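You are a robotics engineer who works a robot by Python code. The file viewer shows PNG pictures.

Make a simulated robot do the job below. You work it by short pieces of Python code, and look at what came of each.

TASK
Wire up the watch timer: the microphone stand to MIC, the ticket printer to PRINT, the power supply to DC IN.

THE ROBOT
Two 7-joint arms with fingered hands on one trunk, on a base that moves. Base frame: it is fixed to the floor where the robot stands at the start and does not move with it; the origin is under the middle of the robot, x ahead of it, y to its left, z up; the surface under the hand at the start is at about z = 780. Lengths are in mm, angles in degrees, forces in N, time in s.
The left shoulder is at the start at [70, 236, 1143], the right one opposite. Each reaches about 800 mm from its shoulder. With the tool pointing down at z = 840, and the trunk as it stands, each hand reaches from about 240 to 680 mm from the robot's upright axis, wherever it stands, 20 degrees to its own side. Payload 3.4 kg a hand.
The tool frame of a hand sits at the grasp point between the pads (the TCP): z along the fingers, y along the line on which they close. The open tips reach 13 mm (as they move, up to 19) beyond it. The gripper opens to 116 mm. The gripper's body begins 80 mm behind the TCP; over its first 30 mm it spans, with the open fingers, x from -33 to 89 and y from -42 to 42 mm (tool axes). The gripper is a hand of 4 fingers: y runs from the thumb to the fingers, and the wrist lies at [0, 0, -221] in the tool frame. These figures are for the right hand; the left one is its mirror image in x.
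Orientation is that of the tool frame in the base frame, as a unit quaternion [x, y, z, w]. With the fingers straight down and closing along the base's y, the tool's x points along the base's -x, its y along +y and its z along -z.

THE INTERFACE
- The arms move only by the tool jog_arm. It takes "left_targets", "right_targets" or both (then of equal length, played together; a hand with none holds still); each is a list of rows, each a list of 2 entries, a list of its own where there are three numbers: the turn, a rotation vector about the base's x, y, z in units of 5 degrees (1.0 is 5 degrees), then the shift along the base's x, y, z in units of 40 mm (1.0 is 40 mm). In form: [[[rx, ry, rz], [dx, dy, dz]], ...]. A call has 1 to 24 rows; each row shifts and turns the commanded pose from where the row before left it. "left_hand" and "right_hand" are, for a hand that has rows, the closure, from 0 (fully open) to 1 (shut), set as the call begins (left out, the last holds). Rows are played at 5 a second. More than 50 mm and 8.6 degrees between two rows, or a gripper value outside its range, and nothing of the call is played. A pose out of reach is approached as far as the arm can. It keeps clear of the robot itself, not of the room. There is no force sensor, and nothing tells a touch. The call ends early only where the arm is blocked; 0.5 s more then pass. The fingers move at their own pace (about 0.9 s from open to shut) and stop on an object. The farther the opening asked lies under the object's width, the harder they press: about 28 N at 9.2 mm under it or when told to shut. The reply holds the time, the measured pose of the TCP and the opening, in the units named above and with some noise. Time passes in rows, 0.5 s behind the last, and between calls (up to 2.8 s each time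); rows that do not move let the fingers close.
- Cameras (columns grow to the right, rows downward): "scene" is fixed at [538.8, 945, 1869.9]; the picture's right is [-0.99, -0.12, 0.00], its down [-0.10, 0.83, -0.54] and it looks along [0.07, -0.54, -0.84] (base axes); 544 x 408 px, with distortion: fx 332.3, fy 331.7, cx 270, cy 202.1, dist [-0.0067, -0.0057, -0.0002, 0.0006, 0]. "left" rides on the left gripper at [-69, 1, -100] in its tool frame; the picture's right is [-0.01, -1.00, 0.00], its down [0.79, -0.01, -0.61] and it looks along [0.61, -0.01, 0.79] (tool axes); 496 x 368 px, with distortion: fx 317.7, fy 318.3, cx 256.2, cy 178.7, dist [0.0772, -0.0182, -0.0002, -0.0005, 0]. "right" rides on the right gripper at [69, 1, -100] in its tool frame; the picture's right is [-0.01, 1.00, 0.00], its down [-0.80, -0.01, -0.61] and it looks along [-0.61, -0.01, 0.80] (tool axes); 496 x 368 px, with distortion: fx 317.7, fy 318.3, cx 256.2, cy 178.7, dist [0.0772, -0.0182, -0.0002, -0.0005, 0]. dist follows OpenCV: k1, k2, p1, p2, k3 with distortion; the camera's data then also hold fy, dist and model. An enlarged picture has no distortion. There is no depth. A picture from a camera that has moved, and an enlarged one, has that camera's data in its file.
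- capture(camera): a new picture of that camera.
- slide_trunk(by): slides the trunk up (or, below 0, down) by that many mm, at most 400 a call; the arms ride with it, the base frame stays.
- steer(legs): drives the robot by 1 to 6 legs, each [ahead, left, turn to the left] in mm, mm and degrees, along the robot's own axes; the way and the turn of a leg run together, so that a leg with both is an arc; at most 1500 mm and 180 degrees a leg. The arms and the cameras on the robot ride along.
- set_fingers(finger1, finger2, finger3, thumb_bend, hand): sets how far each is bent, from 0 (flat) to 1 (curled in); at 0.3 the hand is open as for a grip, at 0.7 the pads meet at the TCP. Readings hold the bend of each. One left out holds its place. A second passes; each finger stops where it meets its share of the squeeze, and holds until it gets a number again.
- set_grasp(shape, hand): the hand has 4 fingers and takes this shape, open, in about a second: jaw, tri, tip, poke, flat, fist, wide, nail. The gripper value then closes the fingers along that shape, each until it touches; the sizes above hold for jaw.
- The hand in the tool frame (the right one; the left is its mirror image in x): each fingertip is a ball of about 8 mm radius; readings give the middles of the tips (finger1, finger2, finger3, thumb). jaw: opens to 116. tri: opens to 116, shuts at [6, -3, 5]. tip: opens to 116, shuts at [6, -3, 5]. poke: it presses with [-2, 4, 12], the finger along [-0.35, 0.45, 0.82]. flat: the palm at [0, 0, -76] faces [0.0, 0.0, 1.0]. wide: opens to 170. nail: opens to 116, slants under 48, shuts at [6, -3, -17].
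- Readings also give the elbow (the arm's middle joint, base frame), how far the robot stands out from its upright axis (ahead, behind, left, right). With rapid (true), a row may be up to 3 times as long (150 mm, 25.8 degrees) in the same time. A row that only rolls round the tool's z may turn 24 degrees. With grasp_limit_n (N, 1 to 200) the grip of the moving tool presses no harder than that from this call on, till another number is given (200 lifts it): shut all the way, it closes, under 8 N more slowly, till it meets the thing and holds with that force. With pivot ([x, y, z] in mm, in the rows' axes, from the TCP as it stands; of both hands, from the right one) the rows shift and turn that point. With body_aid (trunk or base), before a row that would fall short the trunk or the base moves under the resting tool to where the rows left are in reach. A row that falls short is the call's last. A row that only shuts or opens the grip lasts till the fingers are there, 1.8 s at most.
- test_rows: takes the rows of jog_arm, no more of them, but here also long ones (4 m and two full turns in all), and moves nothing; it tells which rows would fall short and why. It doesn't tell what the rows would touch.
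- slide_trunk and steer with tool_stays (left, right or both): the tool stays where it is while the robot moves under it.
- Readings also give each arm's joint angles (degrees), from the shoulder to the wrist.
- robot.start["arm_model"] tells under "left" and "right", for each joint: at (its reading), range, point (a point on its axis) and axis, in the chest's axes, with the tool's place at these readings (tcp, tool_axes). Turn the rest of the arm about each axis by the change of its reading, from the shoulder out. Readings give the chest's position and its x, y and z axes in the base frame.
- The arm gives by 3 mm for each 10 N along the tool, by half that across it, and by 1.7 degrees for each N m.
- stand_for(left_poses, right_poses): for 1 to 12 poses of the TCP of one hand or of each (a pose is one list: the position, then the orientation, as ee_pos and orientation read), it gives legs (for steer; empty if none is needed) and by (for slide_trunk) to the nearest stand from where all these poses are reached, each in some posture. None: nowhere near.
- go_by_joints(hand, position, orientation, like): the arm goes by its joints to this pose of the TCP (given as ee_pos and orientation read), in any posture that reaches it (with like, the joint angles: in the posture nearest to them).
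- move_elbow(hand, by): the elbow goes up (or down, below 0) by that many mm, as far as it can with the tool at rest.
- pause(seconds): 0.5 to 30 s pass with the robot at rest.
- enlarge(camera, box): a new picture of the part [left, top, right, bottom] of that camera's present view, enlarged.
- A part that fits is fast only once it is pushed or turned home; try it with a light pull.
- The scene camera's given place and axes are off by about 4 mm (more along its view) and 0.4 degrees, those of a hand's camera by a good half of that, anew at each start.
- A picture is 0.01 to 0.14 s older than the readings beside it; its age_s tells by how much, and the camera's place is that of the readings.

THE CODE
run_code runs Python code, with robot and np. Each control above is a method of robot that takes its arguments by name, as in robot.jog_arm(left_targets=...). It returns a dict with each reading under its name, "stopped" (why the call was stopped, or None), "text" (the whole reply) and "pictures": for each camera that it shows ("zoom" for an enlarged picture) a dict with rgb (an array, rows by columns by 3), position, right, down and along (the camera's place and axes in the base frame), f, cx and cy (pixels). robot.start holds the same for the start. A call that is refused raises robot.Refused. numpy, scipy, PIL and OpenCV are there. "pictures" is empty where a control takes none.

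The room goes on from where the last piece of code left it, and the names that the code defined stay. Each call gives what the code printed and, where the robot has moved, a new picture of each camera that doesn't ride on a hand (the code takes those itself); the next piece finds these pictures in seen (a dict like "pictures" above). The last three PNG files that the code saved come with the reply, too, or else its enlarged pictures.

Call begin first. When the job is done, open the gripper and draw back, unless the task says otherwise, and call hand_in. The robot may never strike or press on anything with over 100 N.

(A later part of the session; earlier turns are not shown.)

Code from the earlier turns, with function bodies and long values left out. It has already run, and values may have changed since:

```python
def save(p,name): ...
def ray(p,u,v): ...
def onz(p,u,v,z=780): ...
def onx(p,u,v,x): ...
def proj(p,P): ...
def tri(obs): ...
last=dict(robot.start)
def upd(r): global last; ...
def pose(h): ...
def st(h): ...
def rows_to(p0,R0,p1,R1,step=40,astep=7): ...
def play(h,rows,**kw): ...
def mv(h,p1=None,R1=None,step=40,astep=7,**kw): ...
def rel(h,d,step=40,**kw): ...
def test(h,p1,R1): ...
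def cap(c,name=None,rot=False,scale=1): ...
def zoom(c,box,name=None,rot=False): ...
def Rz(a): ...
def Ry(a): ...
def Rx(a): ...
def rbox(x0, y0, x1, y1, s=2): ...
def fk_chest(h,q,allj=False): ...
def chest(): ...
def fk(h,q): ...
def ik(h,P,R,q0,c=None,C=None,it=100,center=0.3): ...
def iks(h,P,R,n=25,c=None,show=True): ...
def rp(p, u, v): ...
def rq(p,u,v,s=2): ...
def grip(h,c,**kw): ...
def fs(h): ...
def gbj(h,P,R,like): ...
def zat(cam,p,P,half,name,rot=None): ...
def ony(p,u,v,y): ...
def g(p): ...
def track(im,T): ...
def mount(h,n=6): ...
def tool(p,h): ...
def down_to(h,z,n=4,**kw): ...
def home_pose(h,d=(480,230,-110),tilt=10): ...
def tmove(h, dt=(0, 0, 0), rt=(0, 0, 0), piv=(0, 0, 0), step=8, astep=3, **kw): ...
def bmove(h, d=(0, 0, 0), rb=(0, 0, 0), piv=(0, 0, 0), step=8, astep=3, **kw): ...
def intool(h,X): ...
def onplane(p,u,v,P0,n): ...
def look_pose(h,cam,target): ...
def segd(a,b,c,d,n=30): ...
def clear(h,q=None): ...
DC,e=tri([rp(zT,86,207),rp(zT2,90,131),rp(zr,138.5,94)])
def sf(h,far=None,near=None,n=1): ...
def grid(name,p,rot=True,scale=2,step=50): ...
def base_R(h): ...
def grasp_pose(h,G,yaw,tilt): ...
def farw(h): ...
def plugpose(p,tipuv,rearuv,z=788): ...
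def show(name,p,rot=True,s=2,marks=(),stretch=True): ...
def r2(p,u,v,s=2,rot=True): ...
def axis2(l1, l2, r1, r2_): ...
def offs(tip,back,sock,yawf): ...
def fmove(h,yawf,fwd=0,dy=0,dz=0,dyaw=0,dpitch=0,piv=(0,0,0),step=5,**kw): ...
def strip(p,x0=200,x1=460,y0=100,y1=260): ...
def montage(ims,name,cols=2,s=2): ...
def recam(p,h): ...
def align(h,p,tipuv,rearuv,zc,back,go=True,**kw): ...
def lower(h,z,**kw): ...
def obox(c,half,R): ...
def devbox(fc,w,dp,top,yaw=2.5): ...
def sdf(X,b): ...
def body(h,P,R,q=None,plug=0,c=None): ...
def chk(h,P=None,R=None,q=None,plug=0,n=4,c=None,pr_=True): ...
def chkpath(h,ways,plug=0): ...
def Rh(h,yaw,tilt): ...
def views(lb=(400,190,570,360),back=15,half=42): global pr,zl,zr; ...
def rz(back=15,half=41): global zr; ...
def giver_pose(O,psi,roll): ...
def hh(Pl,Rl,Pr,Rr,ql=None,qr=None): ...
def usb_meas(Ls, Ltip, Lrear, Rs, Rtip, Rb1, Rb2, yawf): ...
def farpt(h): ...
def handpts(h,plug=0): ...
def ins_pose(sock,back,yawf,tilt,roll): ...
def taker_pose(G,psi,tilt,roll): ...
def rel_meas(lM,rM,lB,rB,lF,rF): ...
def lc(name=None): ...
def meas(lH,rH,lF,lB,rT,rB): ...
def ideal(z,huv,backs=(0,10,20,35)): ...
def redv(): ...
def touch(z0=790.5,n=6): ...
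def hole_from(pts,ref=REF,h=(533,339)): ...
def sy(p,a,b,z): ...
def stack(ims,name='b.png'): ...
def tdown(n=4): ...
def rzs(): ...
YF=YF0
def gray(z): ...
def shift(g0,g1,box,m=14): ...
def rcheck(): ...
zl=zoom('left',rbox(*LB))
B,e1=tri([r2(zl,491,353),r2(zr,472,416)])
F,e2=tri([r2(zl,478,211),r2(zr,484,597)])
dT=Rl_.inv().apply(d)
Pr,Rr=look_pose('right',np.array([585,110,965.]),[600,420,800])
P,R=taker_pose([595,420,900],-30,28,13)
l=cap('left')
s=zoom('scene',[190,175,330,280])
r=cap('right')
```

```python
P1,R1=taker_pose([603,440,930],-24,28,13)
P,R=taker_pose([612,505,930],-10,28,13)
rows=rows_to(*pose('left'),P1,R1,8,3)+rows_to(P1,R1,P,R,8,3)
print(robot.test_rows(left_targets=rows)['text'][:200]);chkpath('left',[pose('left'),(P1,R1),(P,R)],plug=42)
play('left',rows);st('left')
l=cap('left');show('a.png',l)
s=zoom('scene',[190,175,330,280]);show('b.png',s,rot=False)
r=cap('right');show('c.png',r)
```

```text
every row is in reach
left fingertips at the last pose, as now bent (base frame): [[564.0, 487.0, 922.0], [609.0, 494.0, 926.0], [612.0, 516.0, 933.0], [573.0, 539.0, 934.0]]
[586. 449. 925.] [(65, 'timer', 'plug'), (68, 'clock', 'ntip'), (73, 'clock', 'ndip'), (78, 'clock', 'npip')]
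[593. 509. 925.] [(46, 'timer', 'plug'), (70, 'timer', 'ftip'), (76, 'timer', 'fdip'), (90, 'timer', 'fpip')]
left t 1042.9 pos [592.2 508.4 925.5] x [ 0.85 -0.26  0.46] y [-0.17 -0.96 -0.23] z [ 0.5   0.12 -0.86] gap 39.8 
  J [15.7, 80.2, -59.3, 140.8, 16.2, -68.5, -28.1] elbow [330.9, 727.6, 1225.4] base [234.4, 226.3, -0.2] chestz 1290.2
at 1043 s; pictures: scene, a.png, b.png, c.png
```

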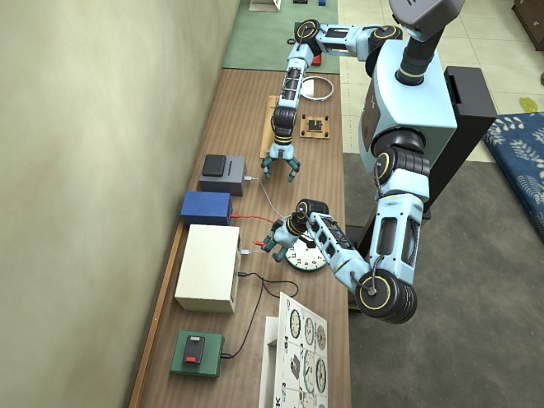

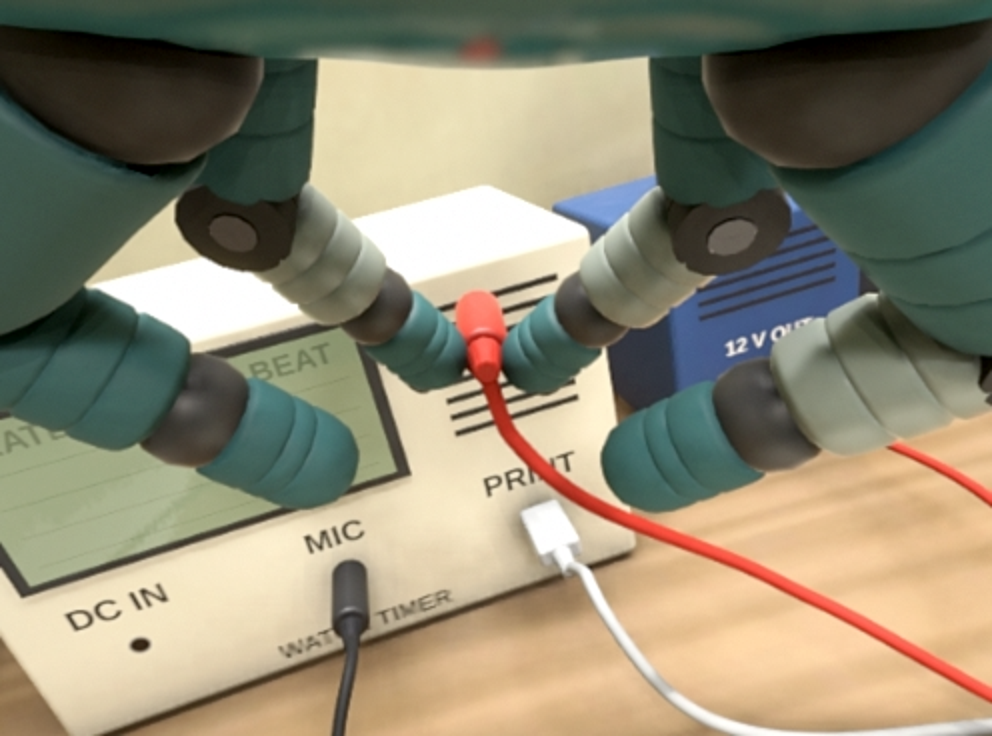

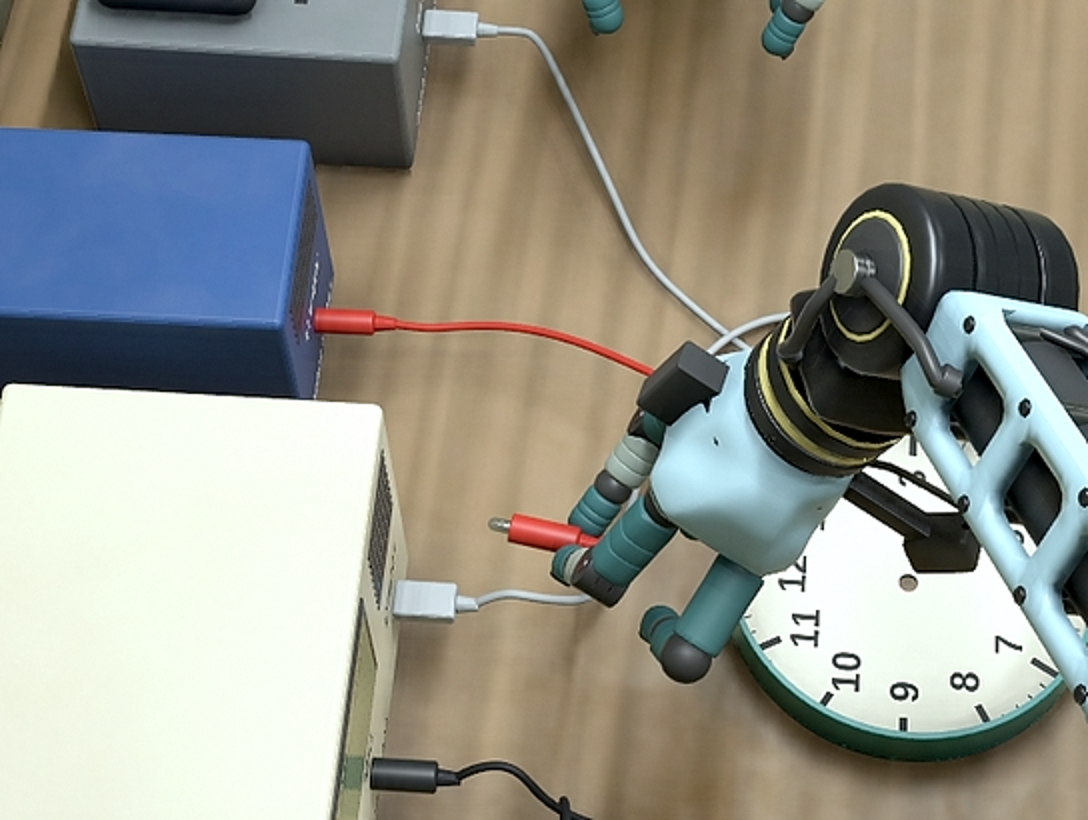

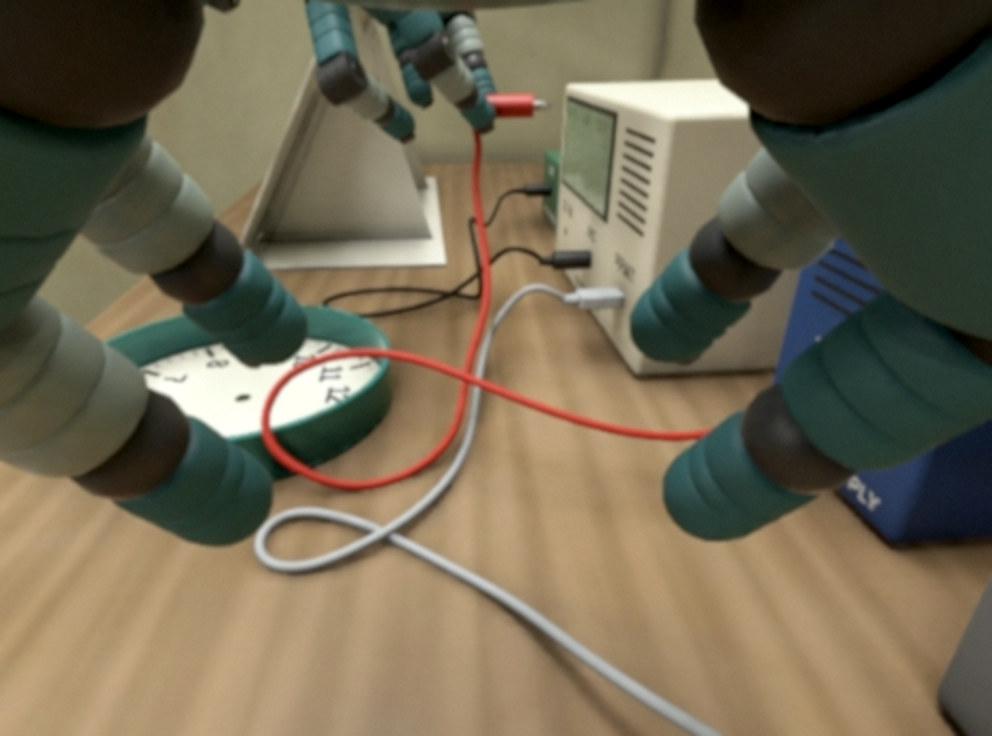

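```python
for tl,ro in((29,13.5),(29,15),(27,13.5)):
    for back in (56,40,30):
        print(tl,ro,back,end=' ');chk('left',*ins_pose(DC,back,0.4,tl,ro),last['left_joint angles'],n=5)
w1=ins_pose(DC+[0,-60,70],64,-3,28,13.5);w2=ins_pose(DC+[0,-15,40],58,0.4,28.5,14)
chkpath('left',[pose('left'),w1,w2],plug=42)
rows=rows_to(*pose('left'),*w1,8,3)+rows_to(*w1,*w2,8,3)
print(robot.test_rows(left_targets=rows)['text'][:200])
play('left',rows);st('left')
l=cap('left');show('a.png',l)
s=zoom('scene',[190,205,330,310]);show('b.png',s,rot=False)
r=cap('right');show('c.png',r)
```

```text
29 13.5 56 [(18, 'sign', 'wrist'), (20, 'plugA', 'fpip'), (22, 'sign', 'fore'), (24, 'sign', 'flange'), (32, 'sign', 'cam')]
29 13.5 40 [(9, 'plugA', 'fpip'), (17, 'sign', 'fore'), (17, 'sign', 'wrist'), (27, 'timer', 'ftip'), (29, 'sign', 'flange')]
29 13.5 30 [(6, 'plugA', 'fpip'), (15, 'sign', 'fore'), (17, 'timer', 'ftip'), (18, 'sign', 'wrist'), (23, 'plugA', 'npip')]
29 15 56 [(19, 'plugA', 'fpip'), (23, 'sign', 'wrist'), (26, 'sign', 'fore'), (27, 'sign', 'flange'), (33, 'plugA', 'fdip')]
29 15 40 [(8, 'plugA', 'fpip'), (21, 'sign', 'fore'), (22, 'sign', 'wrist'), (27, 'timer', 'ftip'), (29, 'plugA', 'fprox')]
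29 15 30 [(5, 'plugA', 'fpip'), (17, 'timer', 'ftip'), (19, 'sign', 'fore'), (23, 'plugA', 'npip'), (23, 'sign', 'wrist')]
27 13.5 56 [(19, 'plugA', 'fpip'), (19, 'sign', 'wrist'), (22, 'sign', 'fore'), (25, 'sign', 'flange'), (33, 'plugA', 'fdip')]
27 13.5 40 [(9, 'plugA', 'fpip'), (17, 'sign', 'fore'), (19, 'sign', 'wrist'), (27, 'timer', 'ftip'), (30, 'plugA', 'fprox')]
27 13.5 30 [(7, 'plugA', 'fpip'), (15, 'sign', 'fore'), (17, 'timer', 'ftip'), (19, 'sign', 'wrist'), (22, 'plugA', 'npip')]
[608. 594. 885.] [(25, 'timer', 'plug'), (44, 'plugA', 'ftip'), (53, 'timer', 'ftip'), (56, 'plugA', 'fdip')]
[614. 634. 855.] [(17, 'timer', 'plug'), (34, 'plugA', 'fdip'), (36, 'sign', 'palm'), (37, 'plugA', 'ftip')]
every row is in reach
left fingertips at the last pose, as now bent (base frame): [[590.0, 609.0, 852.0], [632.0, 623.0, 857.0], [632.0, 645.0, 863.0], [590.0, 661.0, 865.0]]
left t 1047.3 pos [612.2 635.5 854.9] x [ 0.88 -0.1   0.47] y [ 0.01 -0.97 -0.24] z [ 0.48  0.22 -0.85] gap 39.8 
  J [11.1, 85.1, -60.6, 119.5, 13.9, -47.8, -20.4] elbow [327.3, 729.9, 1247.0] base [234.4, 226.3, -0.2] chestz 1290.2
at 1047 s; pictures: scene, a.png, b.png, c.png
```

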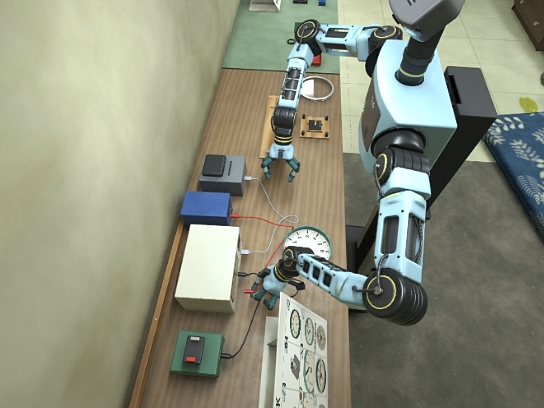

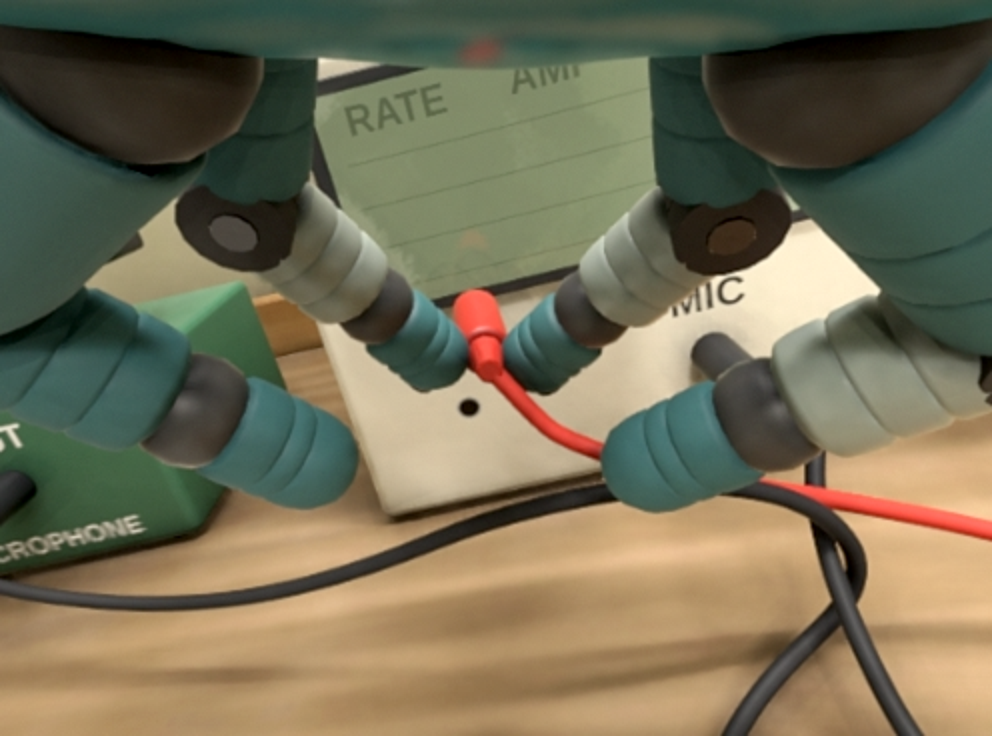

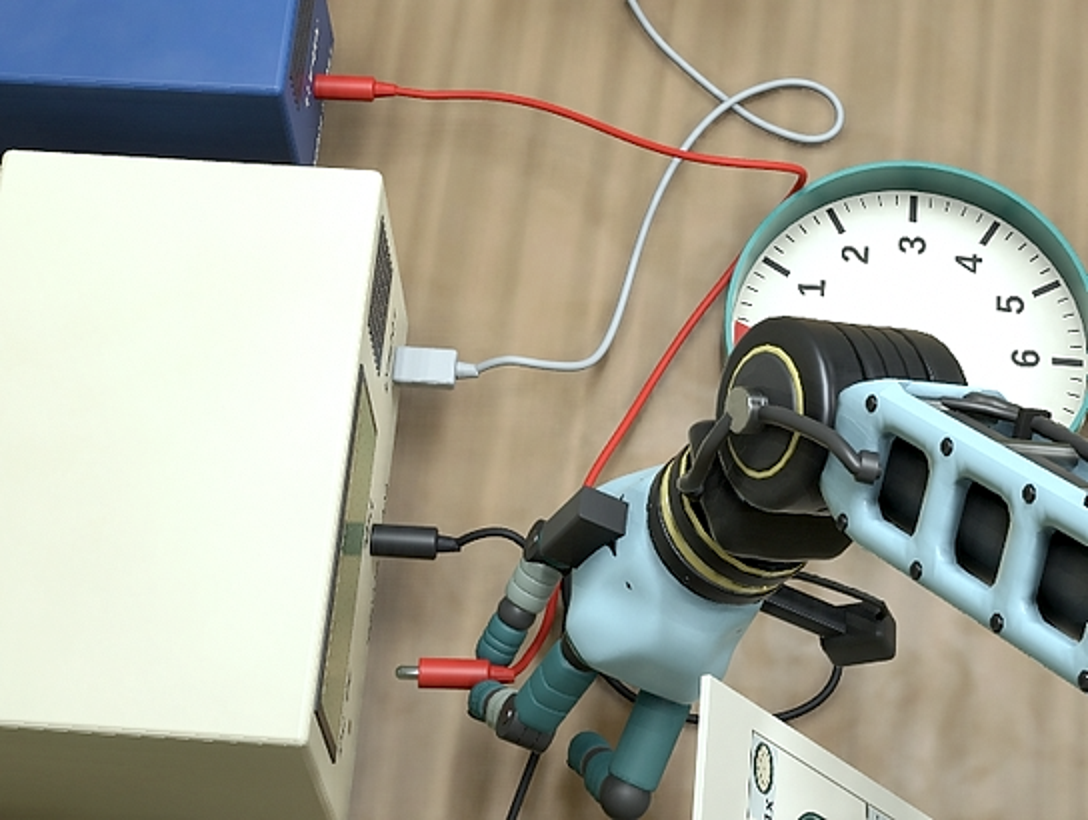

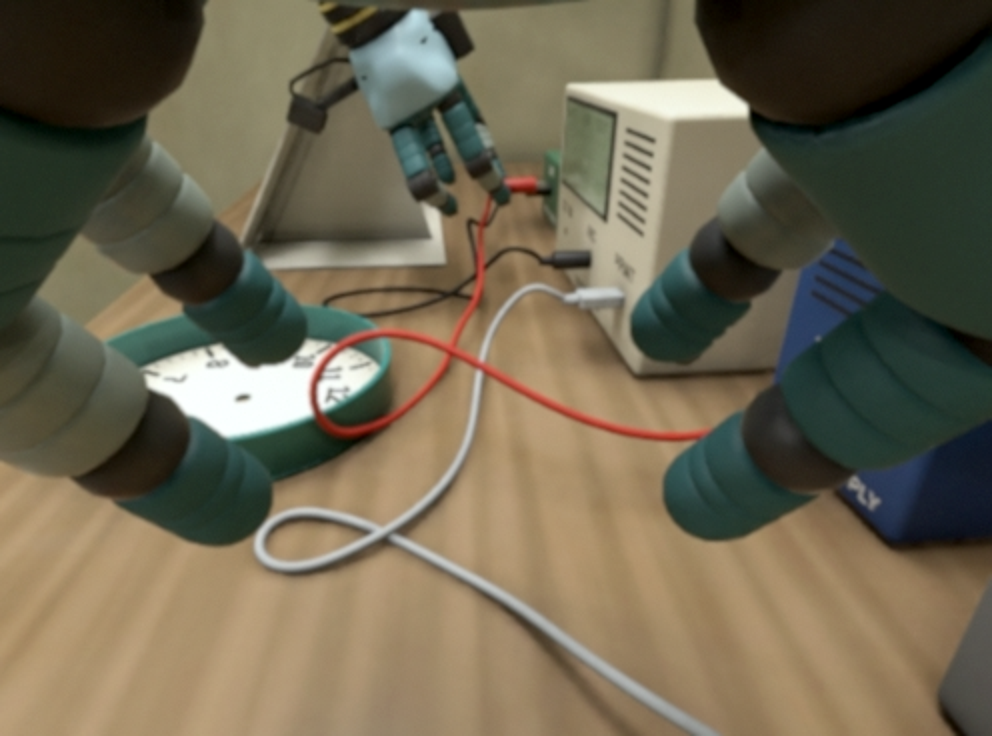

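```python
def curve3(pa,ptsa,pb,ptsb,rota,rotb):
    # match points of curve a with polyline b by least ray distance
    Pb=np.array(ptsb,float);t=np.linspace(0,len(Pb)-1,150);Q=np.c_[np.interp(t,range(len(Pb)),Pb[:,0]),np.interp(t,range(len(Pb)),Pb[:,1])]
    for a in ptsa:
        res=[tri([r2(pa,*a,rot=rota),r2(pb,*q,rot=rotb)]) for q in Q]
        er=np.array([x[1][0] for x in res]);idx=[i for i in range(len(er)) if er[i]<2 and er[i]<=er[max(i-1,0)] and er[i]<=er[min(i+1,len(er)-1)]]
        print(a,[(np.round(res[i][0]).tolist(),res[i][1][0]) for i in idx])
curve3(s,[(500,97),(600,125),(680,153),(750,163),(803,175),(730,275),(660,370),(595,475)],r,[(700,437),(630,432),(550,403),(480,365),(440,343),(390,333),(340,345),(315,380),(318,420),(345,436),(390,420),(430,385),(450,355),(478,295),(483,230),(490,200)],False,True)
for cam in ([-80,-330,92],[-80,-330,115],[-70,-320,125]):
    Pr,Rr=look_pose('right',DC+cam,DC+[-25,0,0]);print(cam,Pr);chk('right',Pr,Rr,last['right_joint angles']);test('right',Pr,Rr)
    hh(*ins_pose(DC,56,0.4,29,14),Pr,Rr,last['left_joint angles'],last['right_joint angles'])
```

```text
(500, 97) [([671.0, 341.0, 812.0], 0.64)]
(600, 125) [([620.0, 359.0, 827.0], 0.44)]
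(680, 153) [([581.0, 377.0, 842.0], 0.31), ([582.0, 370.0, 829.0], 0.12)]
(750, 163) [([549.0, 379.0, 843.0], 0.43), ([549.0, 359.0, 807.0], 0.48)]
(803, 175) [([525.0, 373.0, 825.0], 0.48)]
(730, 275) [([553.0, 427.0, 824.0], 0.17), ([554.0, 406.0, 782.0], 0.28)]
(660, 370) [([579.0, 466.0, 801.0], 0.54), ([580.0, 458.0, 783.0], 0.04)]
(595, 475) [([604.0, 506.0, 768.0], 0.49), ([603.0, 518.0, 798.0], 0.07)]
[-80, -330, 92] [630.44 432.45 874.11]
[(22, 'timer', 'fpip'), (31, 'timer', 'fdip'), (38, 'timer', 'fprox'), (46, 'timer', 'ftip')]
every row is in reach
right fingertips at the last pose, as now bent (base frame): [[588.0, 422.0, 864.0], [593.0, 452.0, 887.0], [672.0, 439.0, 887.0], [667.0, 409.0, 864.0]]
[(128.3, 'wrist', 'fpip'), (130.5, 'flange', 'fpip'), (131.3, 'palm', 'fpip'), (134.2, 'palm', 'fdip'), (138.2, 'palm', 'ftip')]
[-80, -330, 115] [630.01 429.88 889.96]
[(22, 'timer', 'fpip'), (31, 'timer', 'fdip'), (40, 'timer', 'fprox'), (46, 'timer', 'ftip')]
every row is in reach
right fingertips at the last pose, as now bent (base frame): [[588.0, 419.0, 881.0], [593.0, 450.0, 902.0], [672.0, 437.0, 902.0], [667.0, 406.0, 881.0]]
[(121.8, 'wrist', 'fpip'), (126.7, 'flange', 'fpip'), (131.3, 'palm', 'fpip'), (133.7, 'wrist', 'fprox'), (133.7, 'palm', 'fdip')]
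[-70, -320, 125] [636.93 438.56 895.7 ]
[(10, 'timer', 'fpip'), (19, 'timer', 'fdip'), (30, 'timer', 'fprox'), (38, 'timer', 'ftip')]
every row is in reach
right fingertips at the last pose, as now bent (base frame): [[595.0, 427.0, 887.0], [600.0, 459.0, 907.0], [679.0, 447.0, 907.0], [674.0, 415.0, 887.0]]
[(114.6, 'wrist', 'fpip'), (119.1, 'flange', 'fpip'), (123.0, 'palm', 'fpip'), (125.9, 'palm', 'fdip'), (126.5, 'wrist', 'fprox')]
at 1047 s; pictures: scene
```

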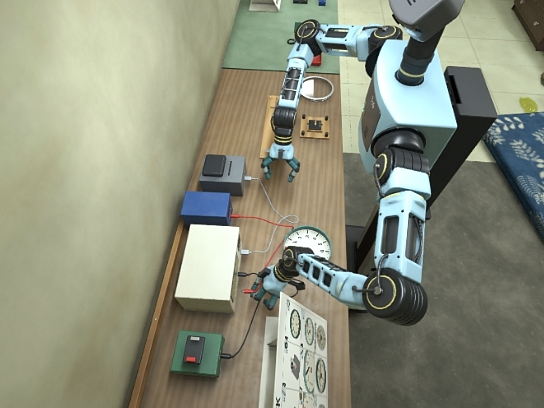

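```python
Pr,Rr=look_pose('right',DC+[-80,-330,100],DC+[-25,0,0])
Pv=np.array([622,330,915.]);P0,R0=pose('right')
play('right',rows_to(P0,R0,Pv,Rr,25,6)+rows_to(Pv,Rr,Pr,Rr,20,6),right_hand=0.62);st('right')
sk=DC;pr=cap('right');show('c.png',pr)
w3=ins_pose(DC+[0,0,16],56,0.4,29,14)
mv('left',*w3,step=5,astep=3);st('left')
views(lb=(390,215,590,420),back=22,half=42)
```

```text
right t 1050.2 pos [631.1 431.1 878.8] x [-0.13 -0.8  -0.58] y [-0.99  0.16  0.  ] z [ 0.1   0.58 -0.81] gap 43.2 
  J [62.6, -0.7, -101.5, 75.0, 63.9, -37.5, -87.6] elbow [539.8, 22.0, 1159.7] base [234.4, 226.3, -0.2] chestz 1289.1
left t 1051.9 pos [616.5 650.6 832.3] x [ 0.88 -0.11  0.47] y [ 0.01 -0.97 -0.24] z [ 0.48  0.22 -0.85] gap 39.8 
  J [10.1, 82.4, -61.2, 113.6, 11.2, -44.1, -20.4] elbow [326.9, 730.8, 1231.2] base [234.4, 226.3, -0.2] chestz 1289.1
at 1052 s; pictures: scene, c.png, a.png, b.png
```

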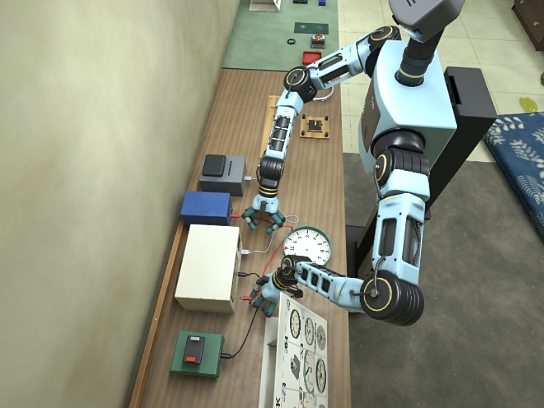

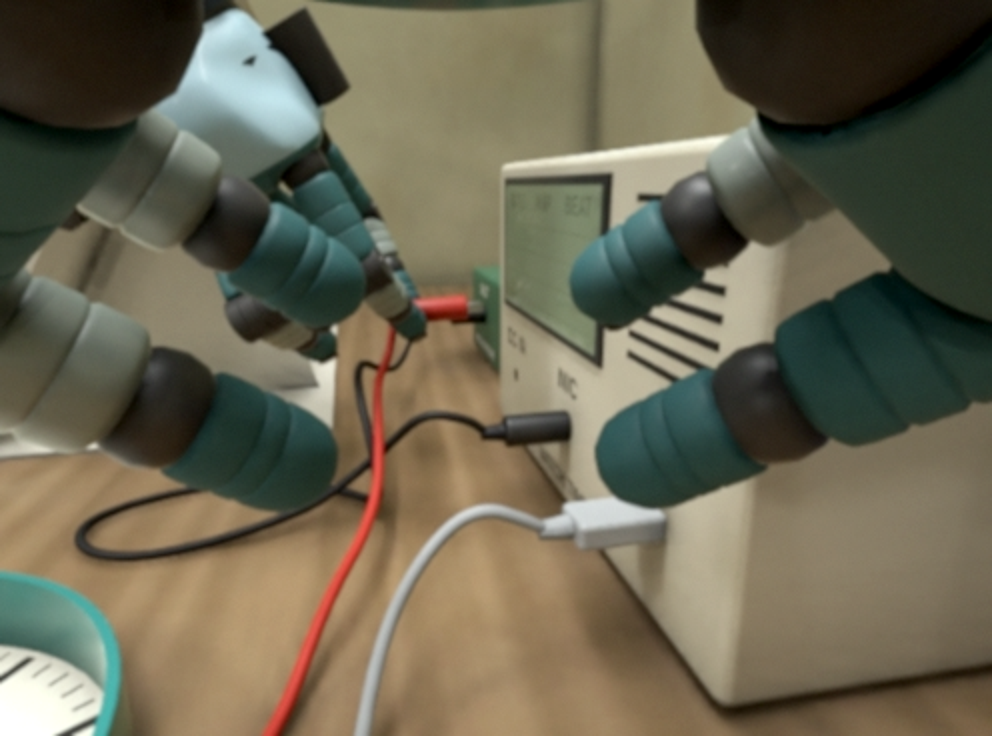

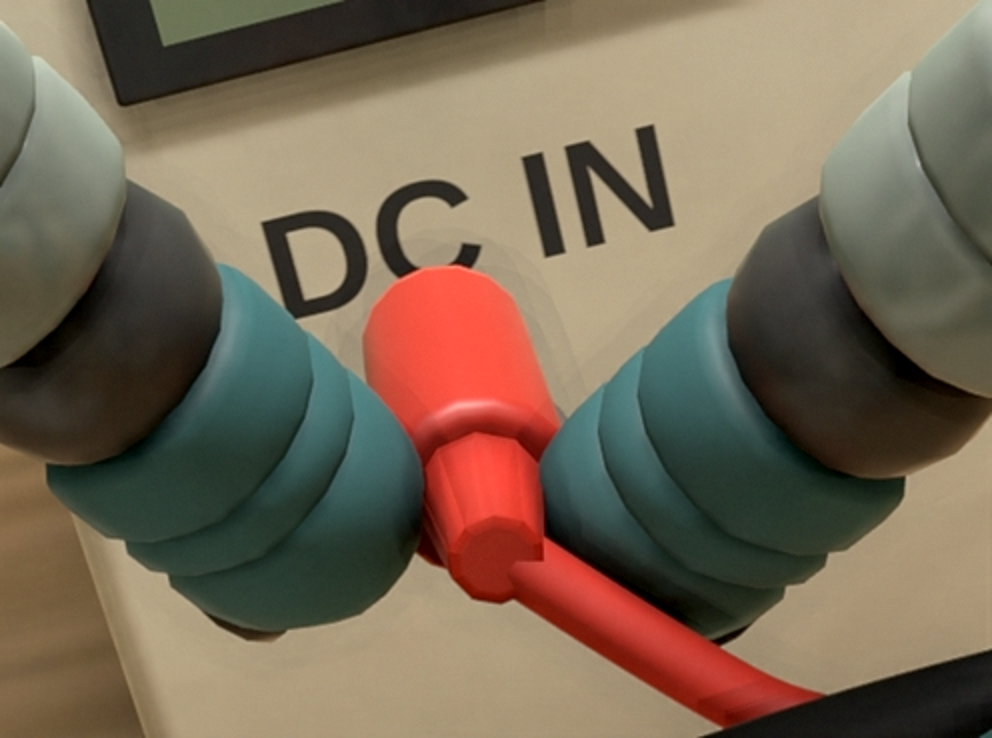

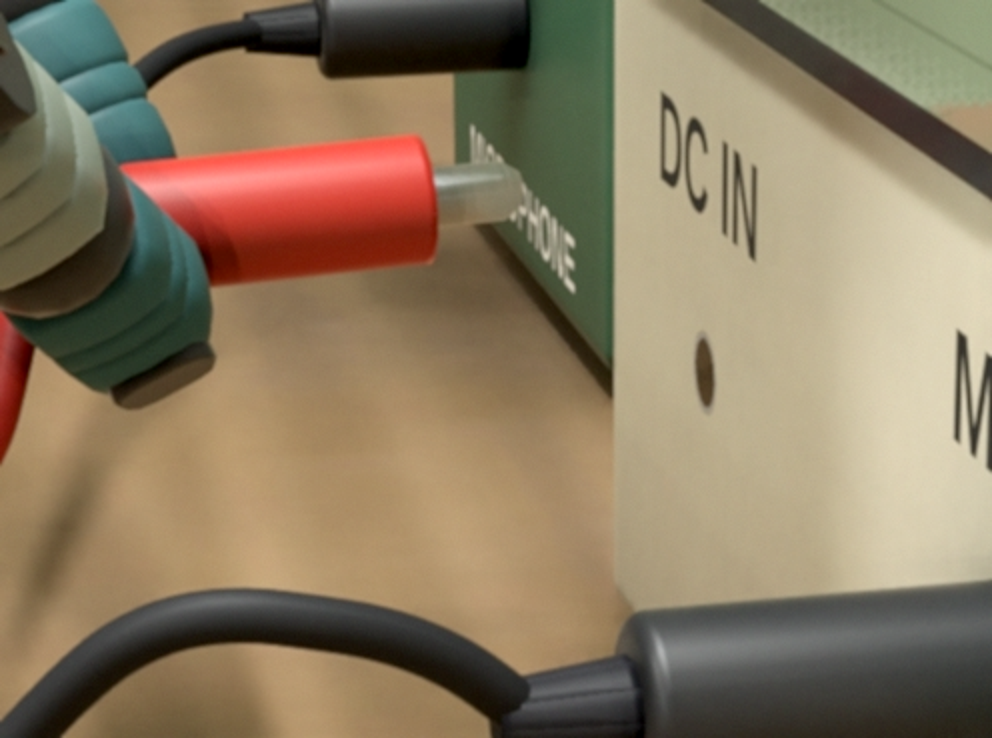

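```python
fmove('left',YF,fwd=-2,dz=-15,dyaw=-2,piv=farpt('left'),step=4);st('left');fs('left')
views(lb=(390,215,590,420),back=22,half=42)
l=cap('left');show('c.png',l)
```

```text
left t 1053.3 pos [614.1 649.3 817.1] x [ 0.87 -0.14  0.47] y [-0.03 -0.97 -0.24] z [ 0.49  0.2  -0.85] gap 39.8 
  J [9.3, 80.6, -61.9, 110.9, 9.1, -41.7, -20.9] elbow [325.3, 729.2, 1222.5] base [234.4, 226.3, -0.2] chestz 1289.1
left fingers gap 39.8 bend [0.59, 0.67, 0.69, 0.48] tips [[-18.8, 26.4, -13.9], [18.5, 12.3, 5.9], [18.5, -10.0, 4.1], [-18.9, -26.4, -14.3]]
at 1053 s; pictures: scene, a.png, b.png, c.png
```

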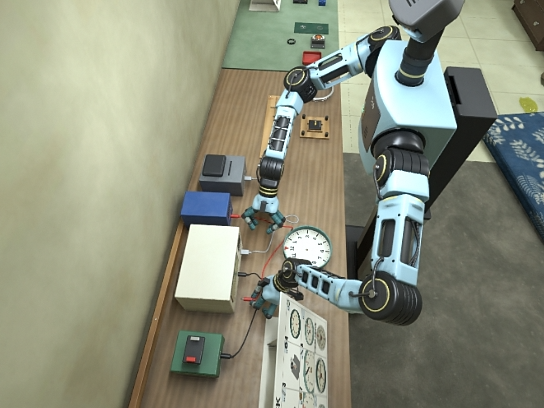

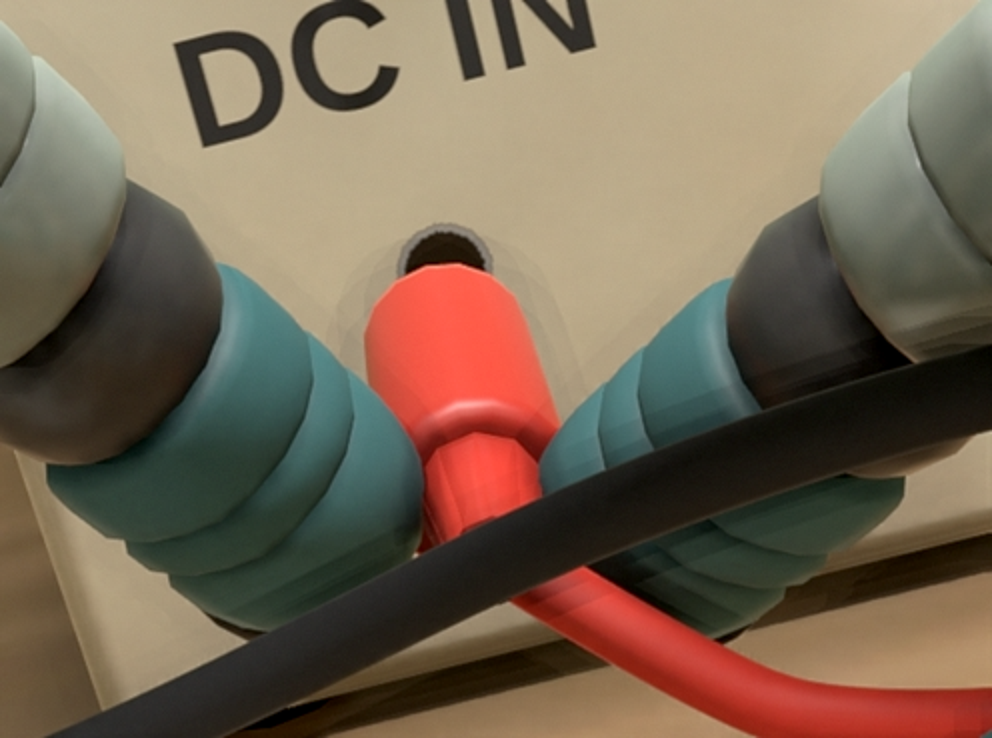

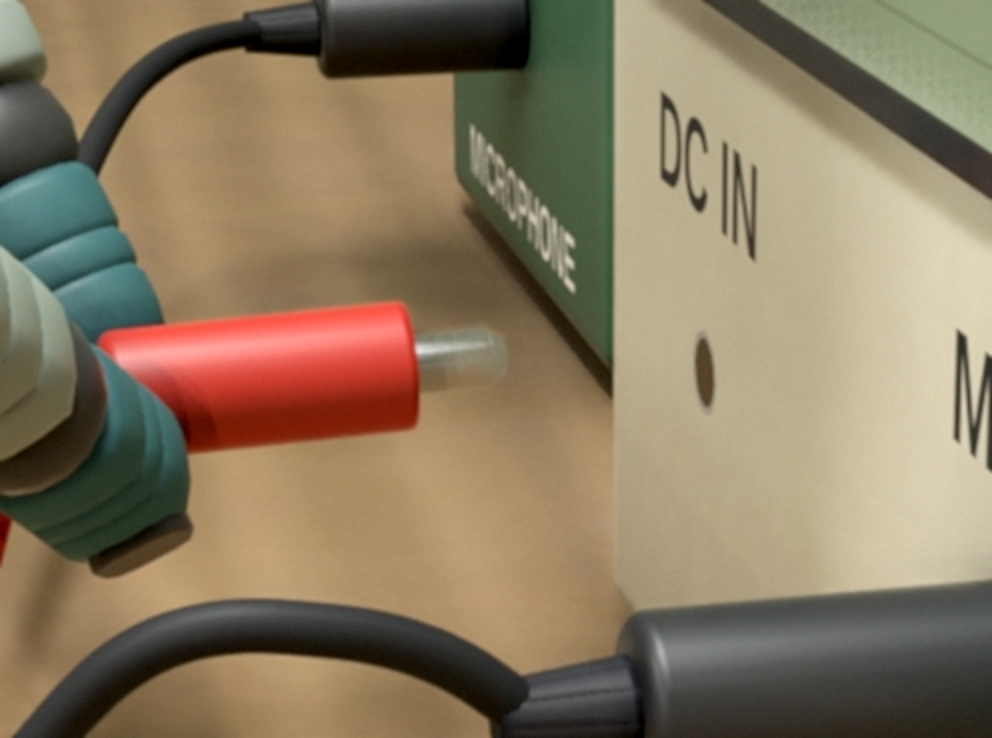

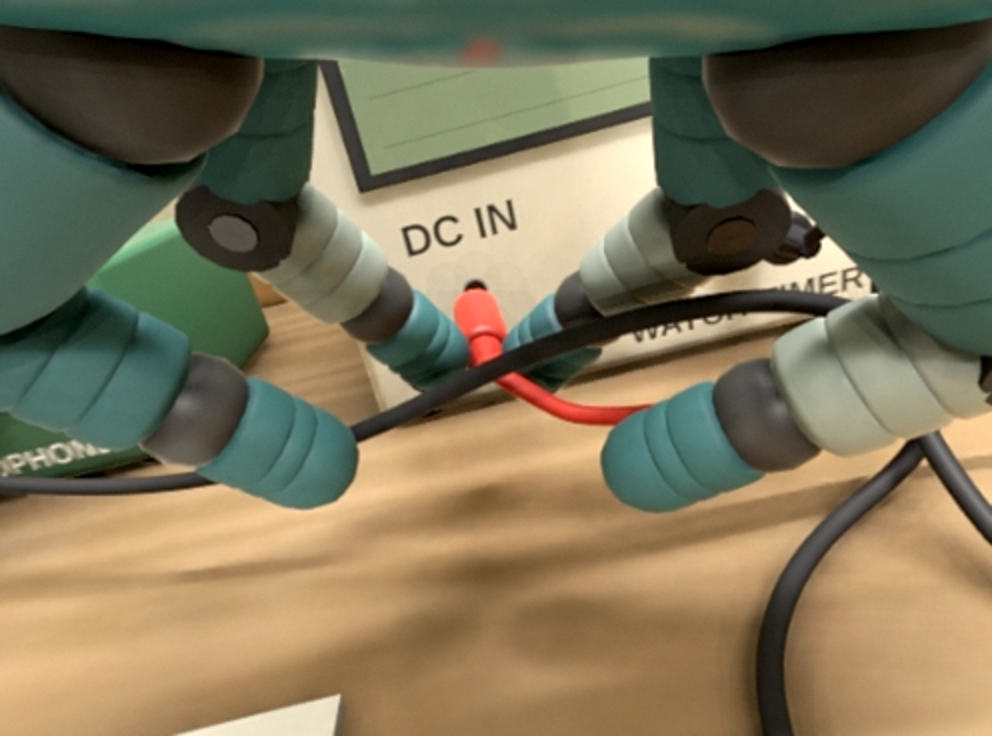

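```python
o,A,B,Hh=meas((446,268),(705,372),(445,341),(495,558),(506,355.3),(188,388))
tipT=intool('left',A)
```

```text
hole [688.34 647.8  819.31] [0.25, 0.25]
tip [669.53 648.24 822.11] tool [50.8  -1.6  22.69]
{'gap': 18.85, 'dy': -1.11, 'dz': -2.57, 'yaw': 0.7, 'pitch': 1.96}
at 1053 s; pictures: none, as the robot has not moved
```

```python
fmove('left',YF,fwd=1.5,dy=-1.1,dz=-2.5,dyaw=-0.7,dpitch=-1.8,piv=tipT,step=3);st('left');chk('left')
views(lb=(390,215,590,420),back=22,half=42)
```

```text
left t 1054.0 pos [615.1 648.9 814.9] x [ 0.88 -0.16  0.44] y [-0.05 -0.97 -0.24] z [ 0.47  0.19 -0.86] gap 39.8 
  J [10.6, 80.2, -62.0, 110.3, 13.2, -41.6, -25.6] elbow [328.4, 729.7, 1224.5] base [234.4, 226.3, -0.2] chestz 1289.1
[(15, 'sign', 'wrist'), (19, 'sign', 'fore'), (21, 'sign', 'flange'), (22, 'plugA', 'fpip')]
at 1054 s; pictures: scene, a.png, b.png
```

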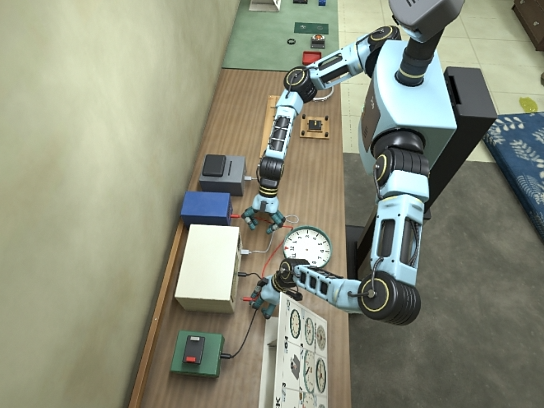

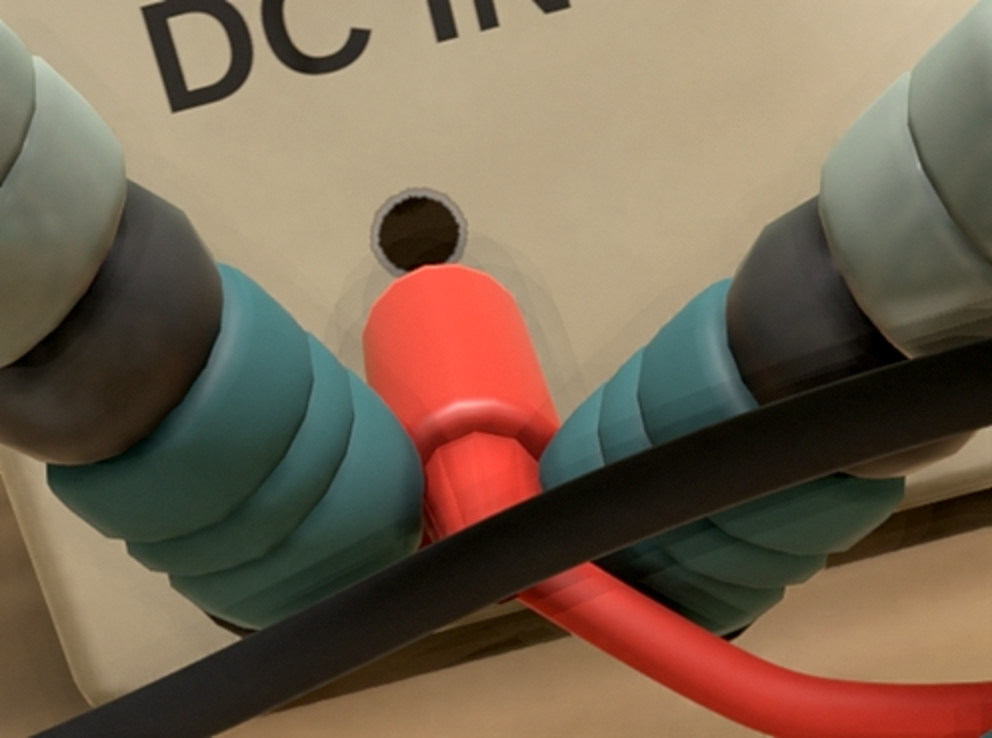

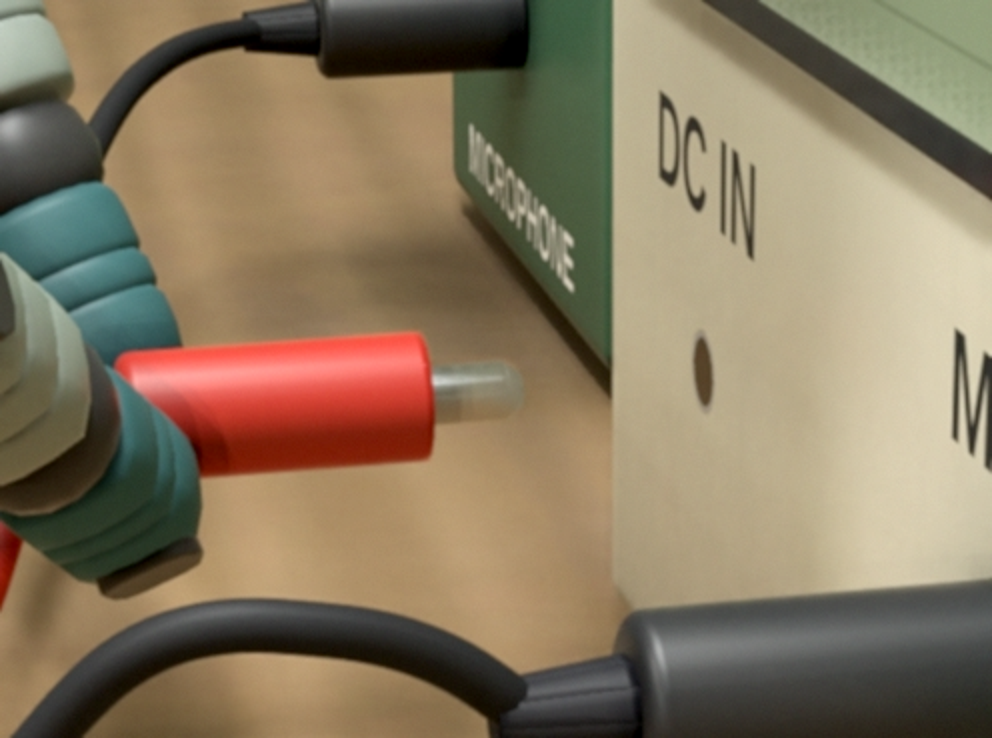

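```python
o,A,B,Hh=meas((419,232),(703,371.5),(445,341),(495,558),(523,389.3),(202,412))
tipT=intool('left',A)
n_=Rz(YF).apply([1,0,0])
# label marks on the face plane
Dc=onplane(*r2(zl,173,111),Hh,n_);Ic=onplane(*r2(zl,439,41),Hh,n_);print(Dc-Hh,Ic-Hh)
DcH=Dc-Hh;IcH=Ic-Hh
```

```text
hole [688.43 649.23 818.66] [0.01, 0.01]
tip [671.07 648.58 818.09] tool [50.88 -3.33 23.32]
{'gap': 17.37, 'dy': -0.02, 'dz': 0.56, 'yaw': -0.27, 'pitch': 0.27}
[-0.62 16.23 14.4 ] [ 0.2  -5.23 14.41]
at 1054 s; pictures: none, as the robot has not moved
```

```python
fmove('left',YF,fwd=12,dz=0.5,step=3);st('left');chk('left')
views(lb=(390,215,590,420),back=22,half=42)
```

```text
left t 1055.3 pos [626.8 649.8 813.9] x [ 0.88 -0.16  0.44] y [-0.05 -0.97 -0.24] z [ 0.47  0.19 -0.86] gap 39.8 
  J [12.1, 78.5, -61.5, 108.2, 15.7, -41.7, -28.8] elbow [333.5, 725.0, 1214.3] base [234.4, 226.3, -0.2] chestz 1289.1
[(13, 'plugA', 'fpip'), (13, 'sign', 'wrist'), (14, 'sign', 'fore'), (24, 'sign', 'flange')]
at 1055 s; pictures: scene, a.png, b.png
```

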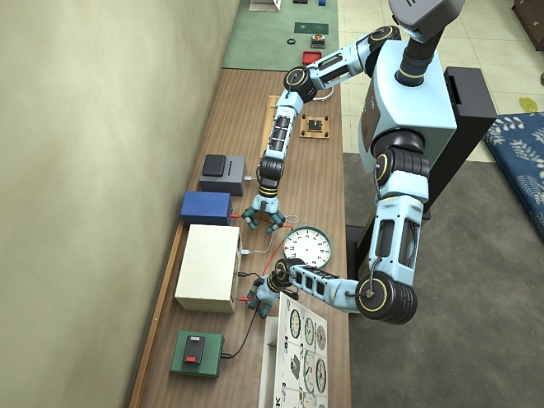

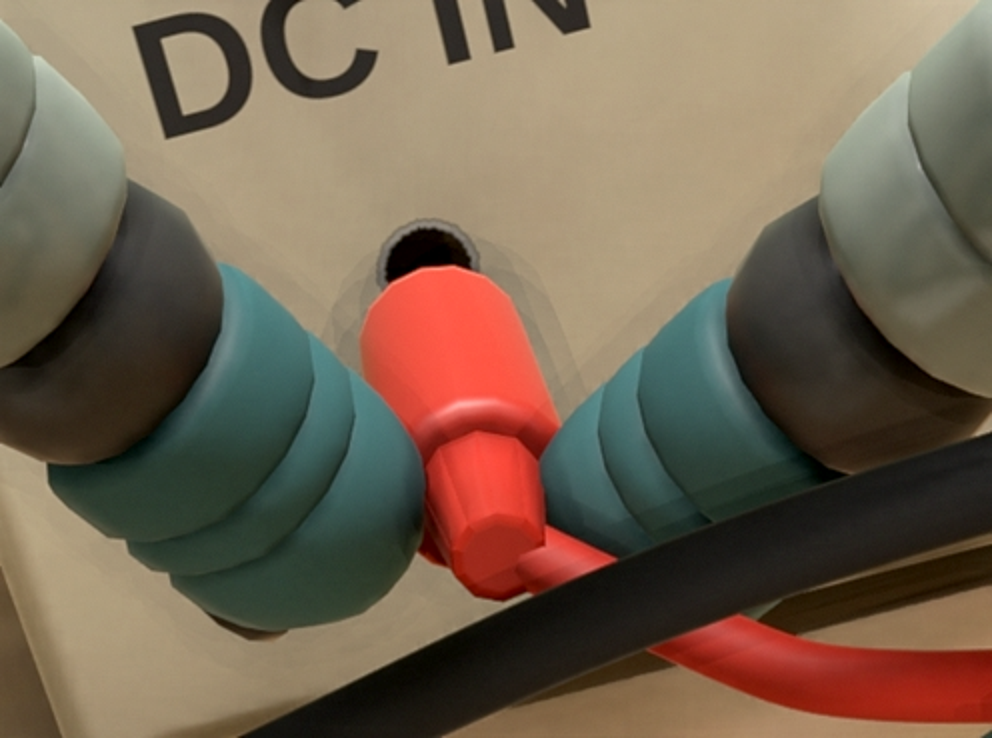

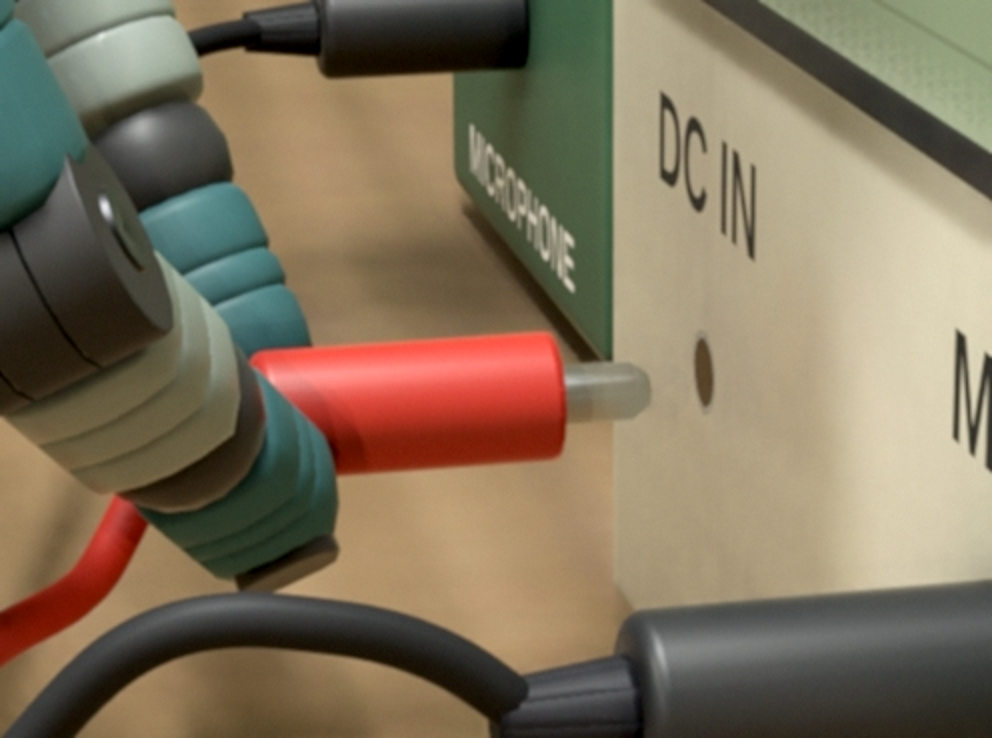

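```python
o,A,B,Hh=meas((429,266),(703.5,371.7),(442,342),(497,557),(650,388.5),(336,410.5))
tipT=intool('left',A)
```

```text
hole [688.26 647.79 819.49] [0.44, 0.44]
tip [683.31 648.14 818.48] tool [52.17 -2.52 22.13]
{'gap': 5.05, 'dy': -0.44, 'dz': 1.43, 'yaw': 0.32, 'pitch': 0.03}
at 1055 s; pictures: none, as the robot has not moved
```

```python
fmove('left',YF,fwd=2,dy=-0.4,dz=1.5,step=3);st('left')
views(lb=(390,215,590,420),back=22,half=42)
```

```text
left t 1055.9 pos [629.5 651.4 815.5] x [ 0.88 -0.16  0.44] y [-0.05 -0.97 -0.24] z [ 0.47  0.19 -0.86] gap 39.8 
  J [12.5, 78.6, -61.4, 108.3, 16.3, -41.9, -29.3] elbow [331.3, 724.9, 1214.3] base [234.4, 226.3, -0.2] chestz 1289.1
at 1056 s; pictures: scene, a.png, b.png
```

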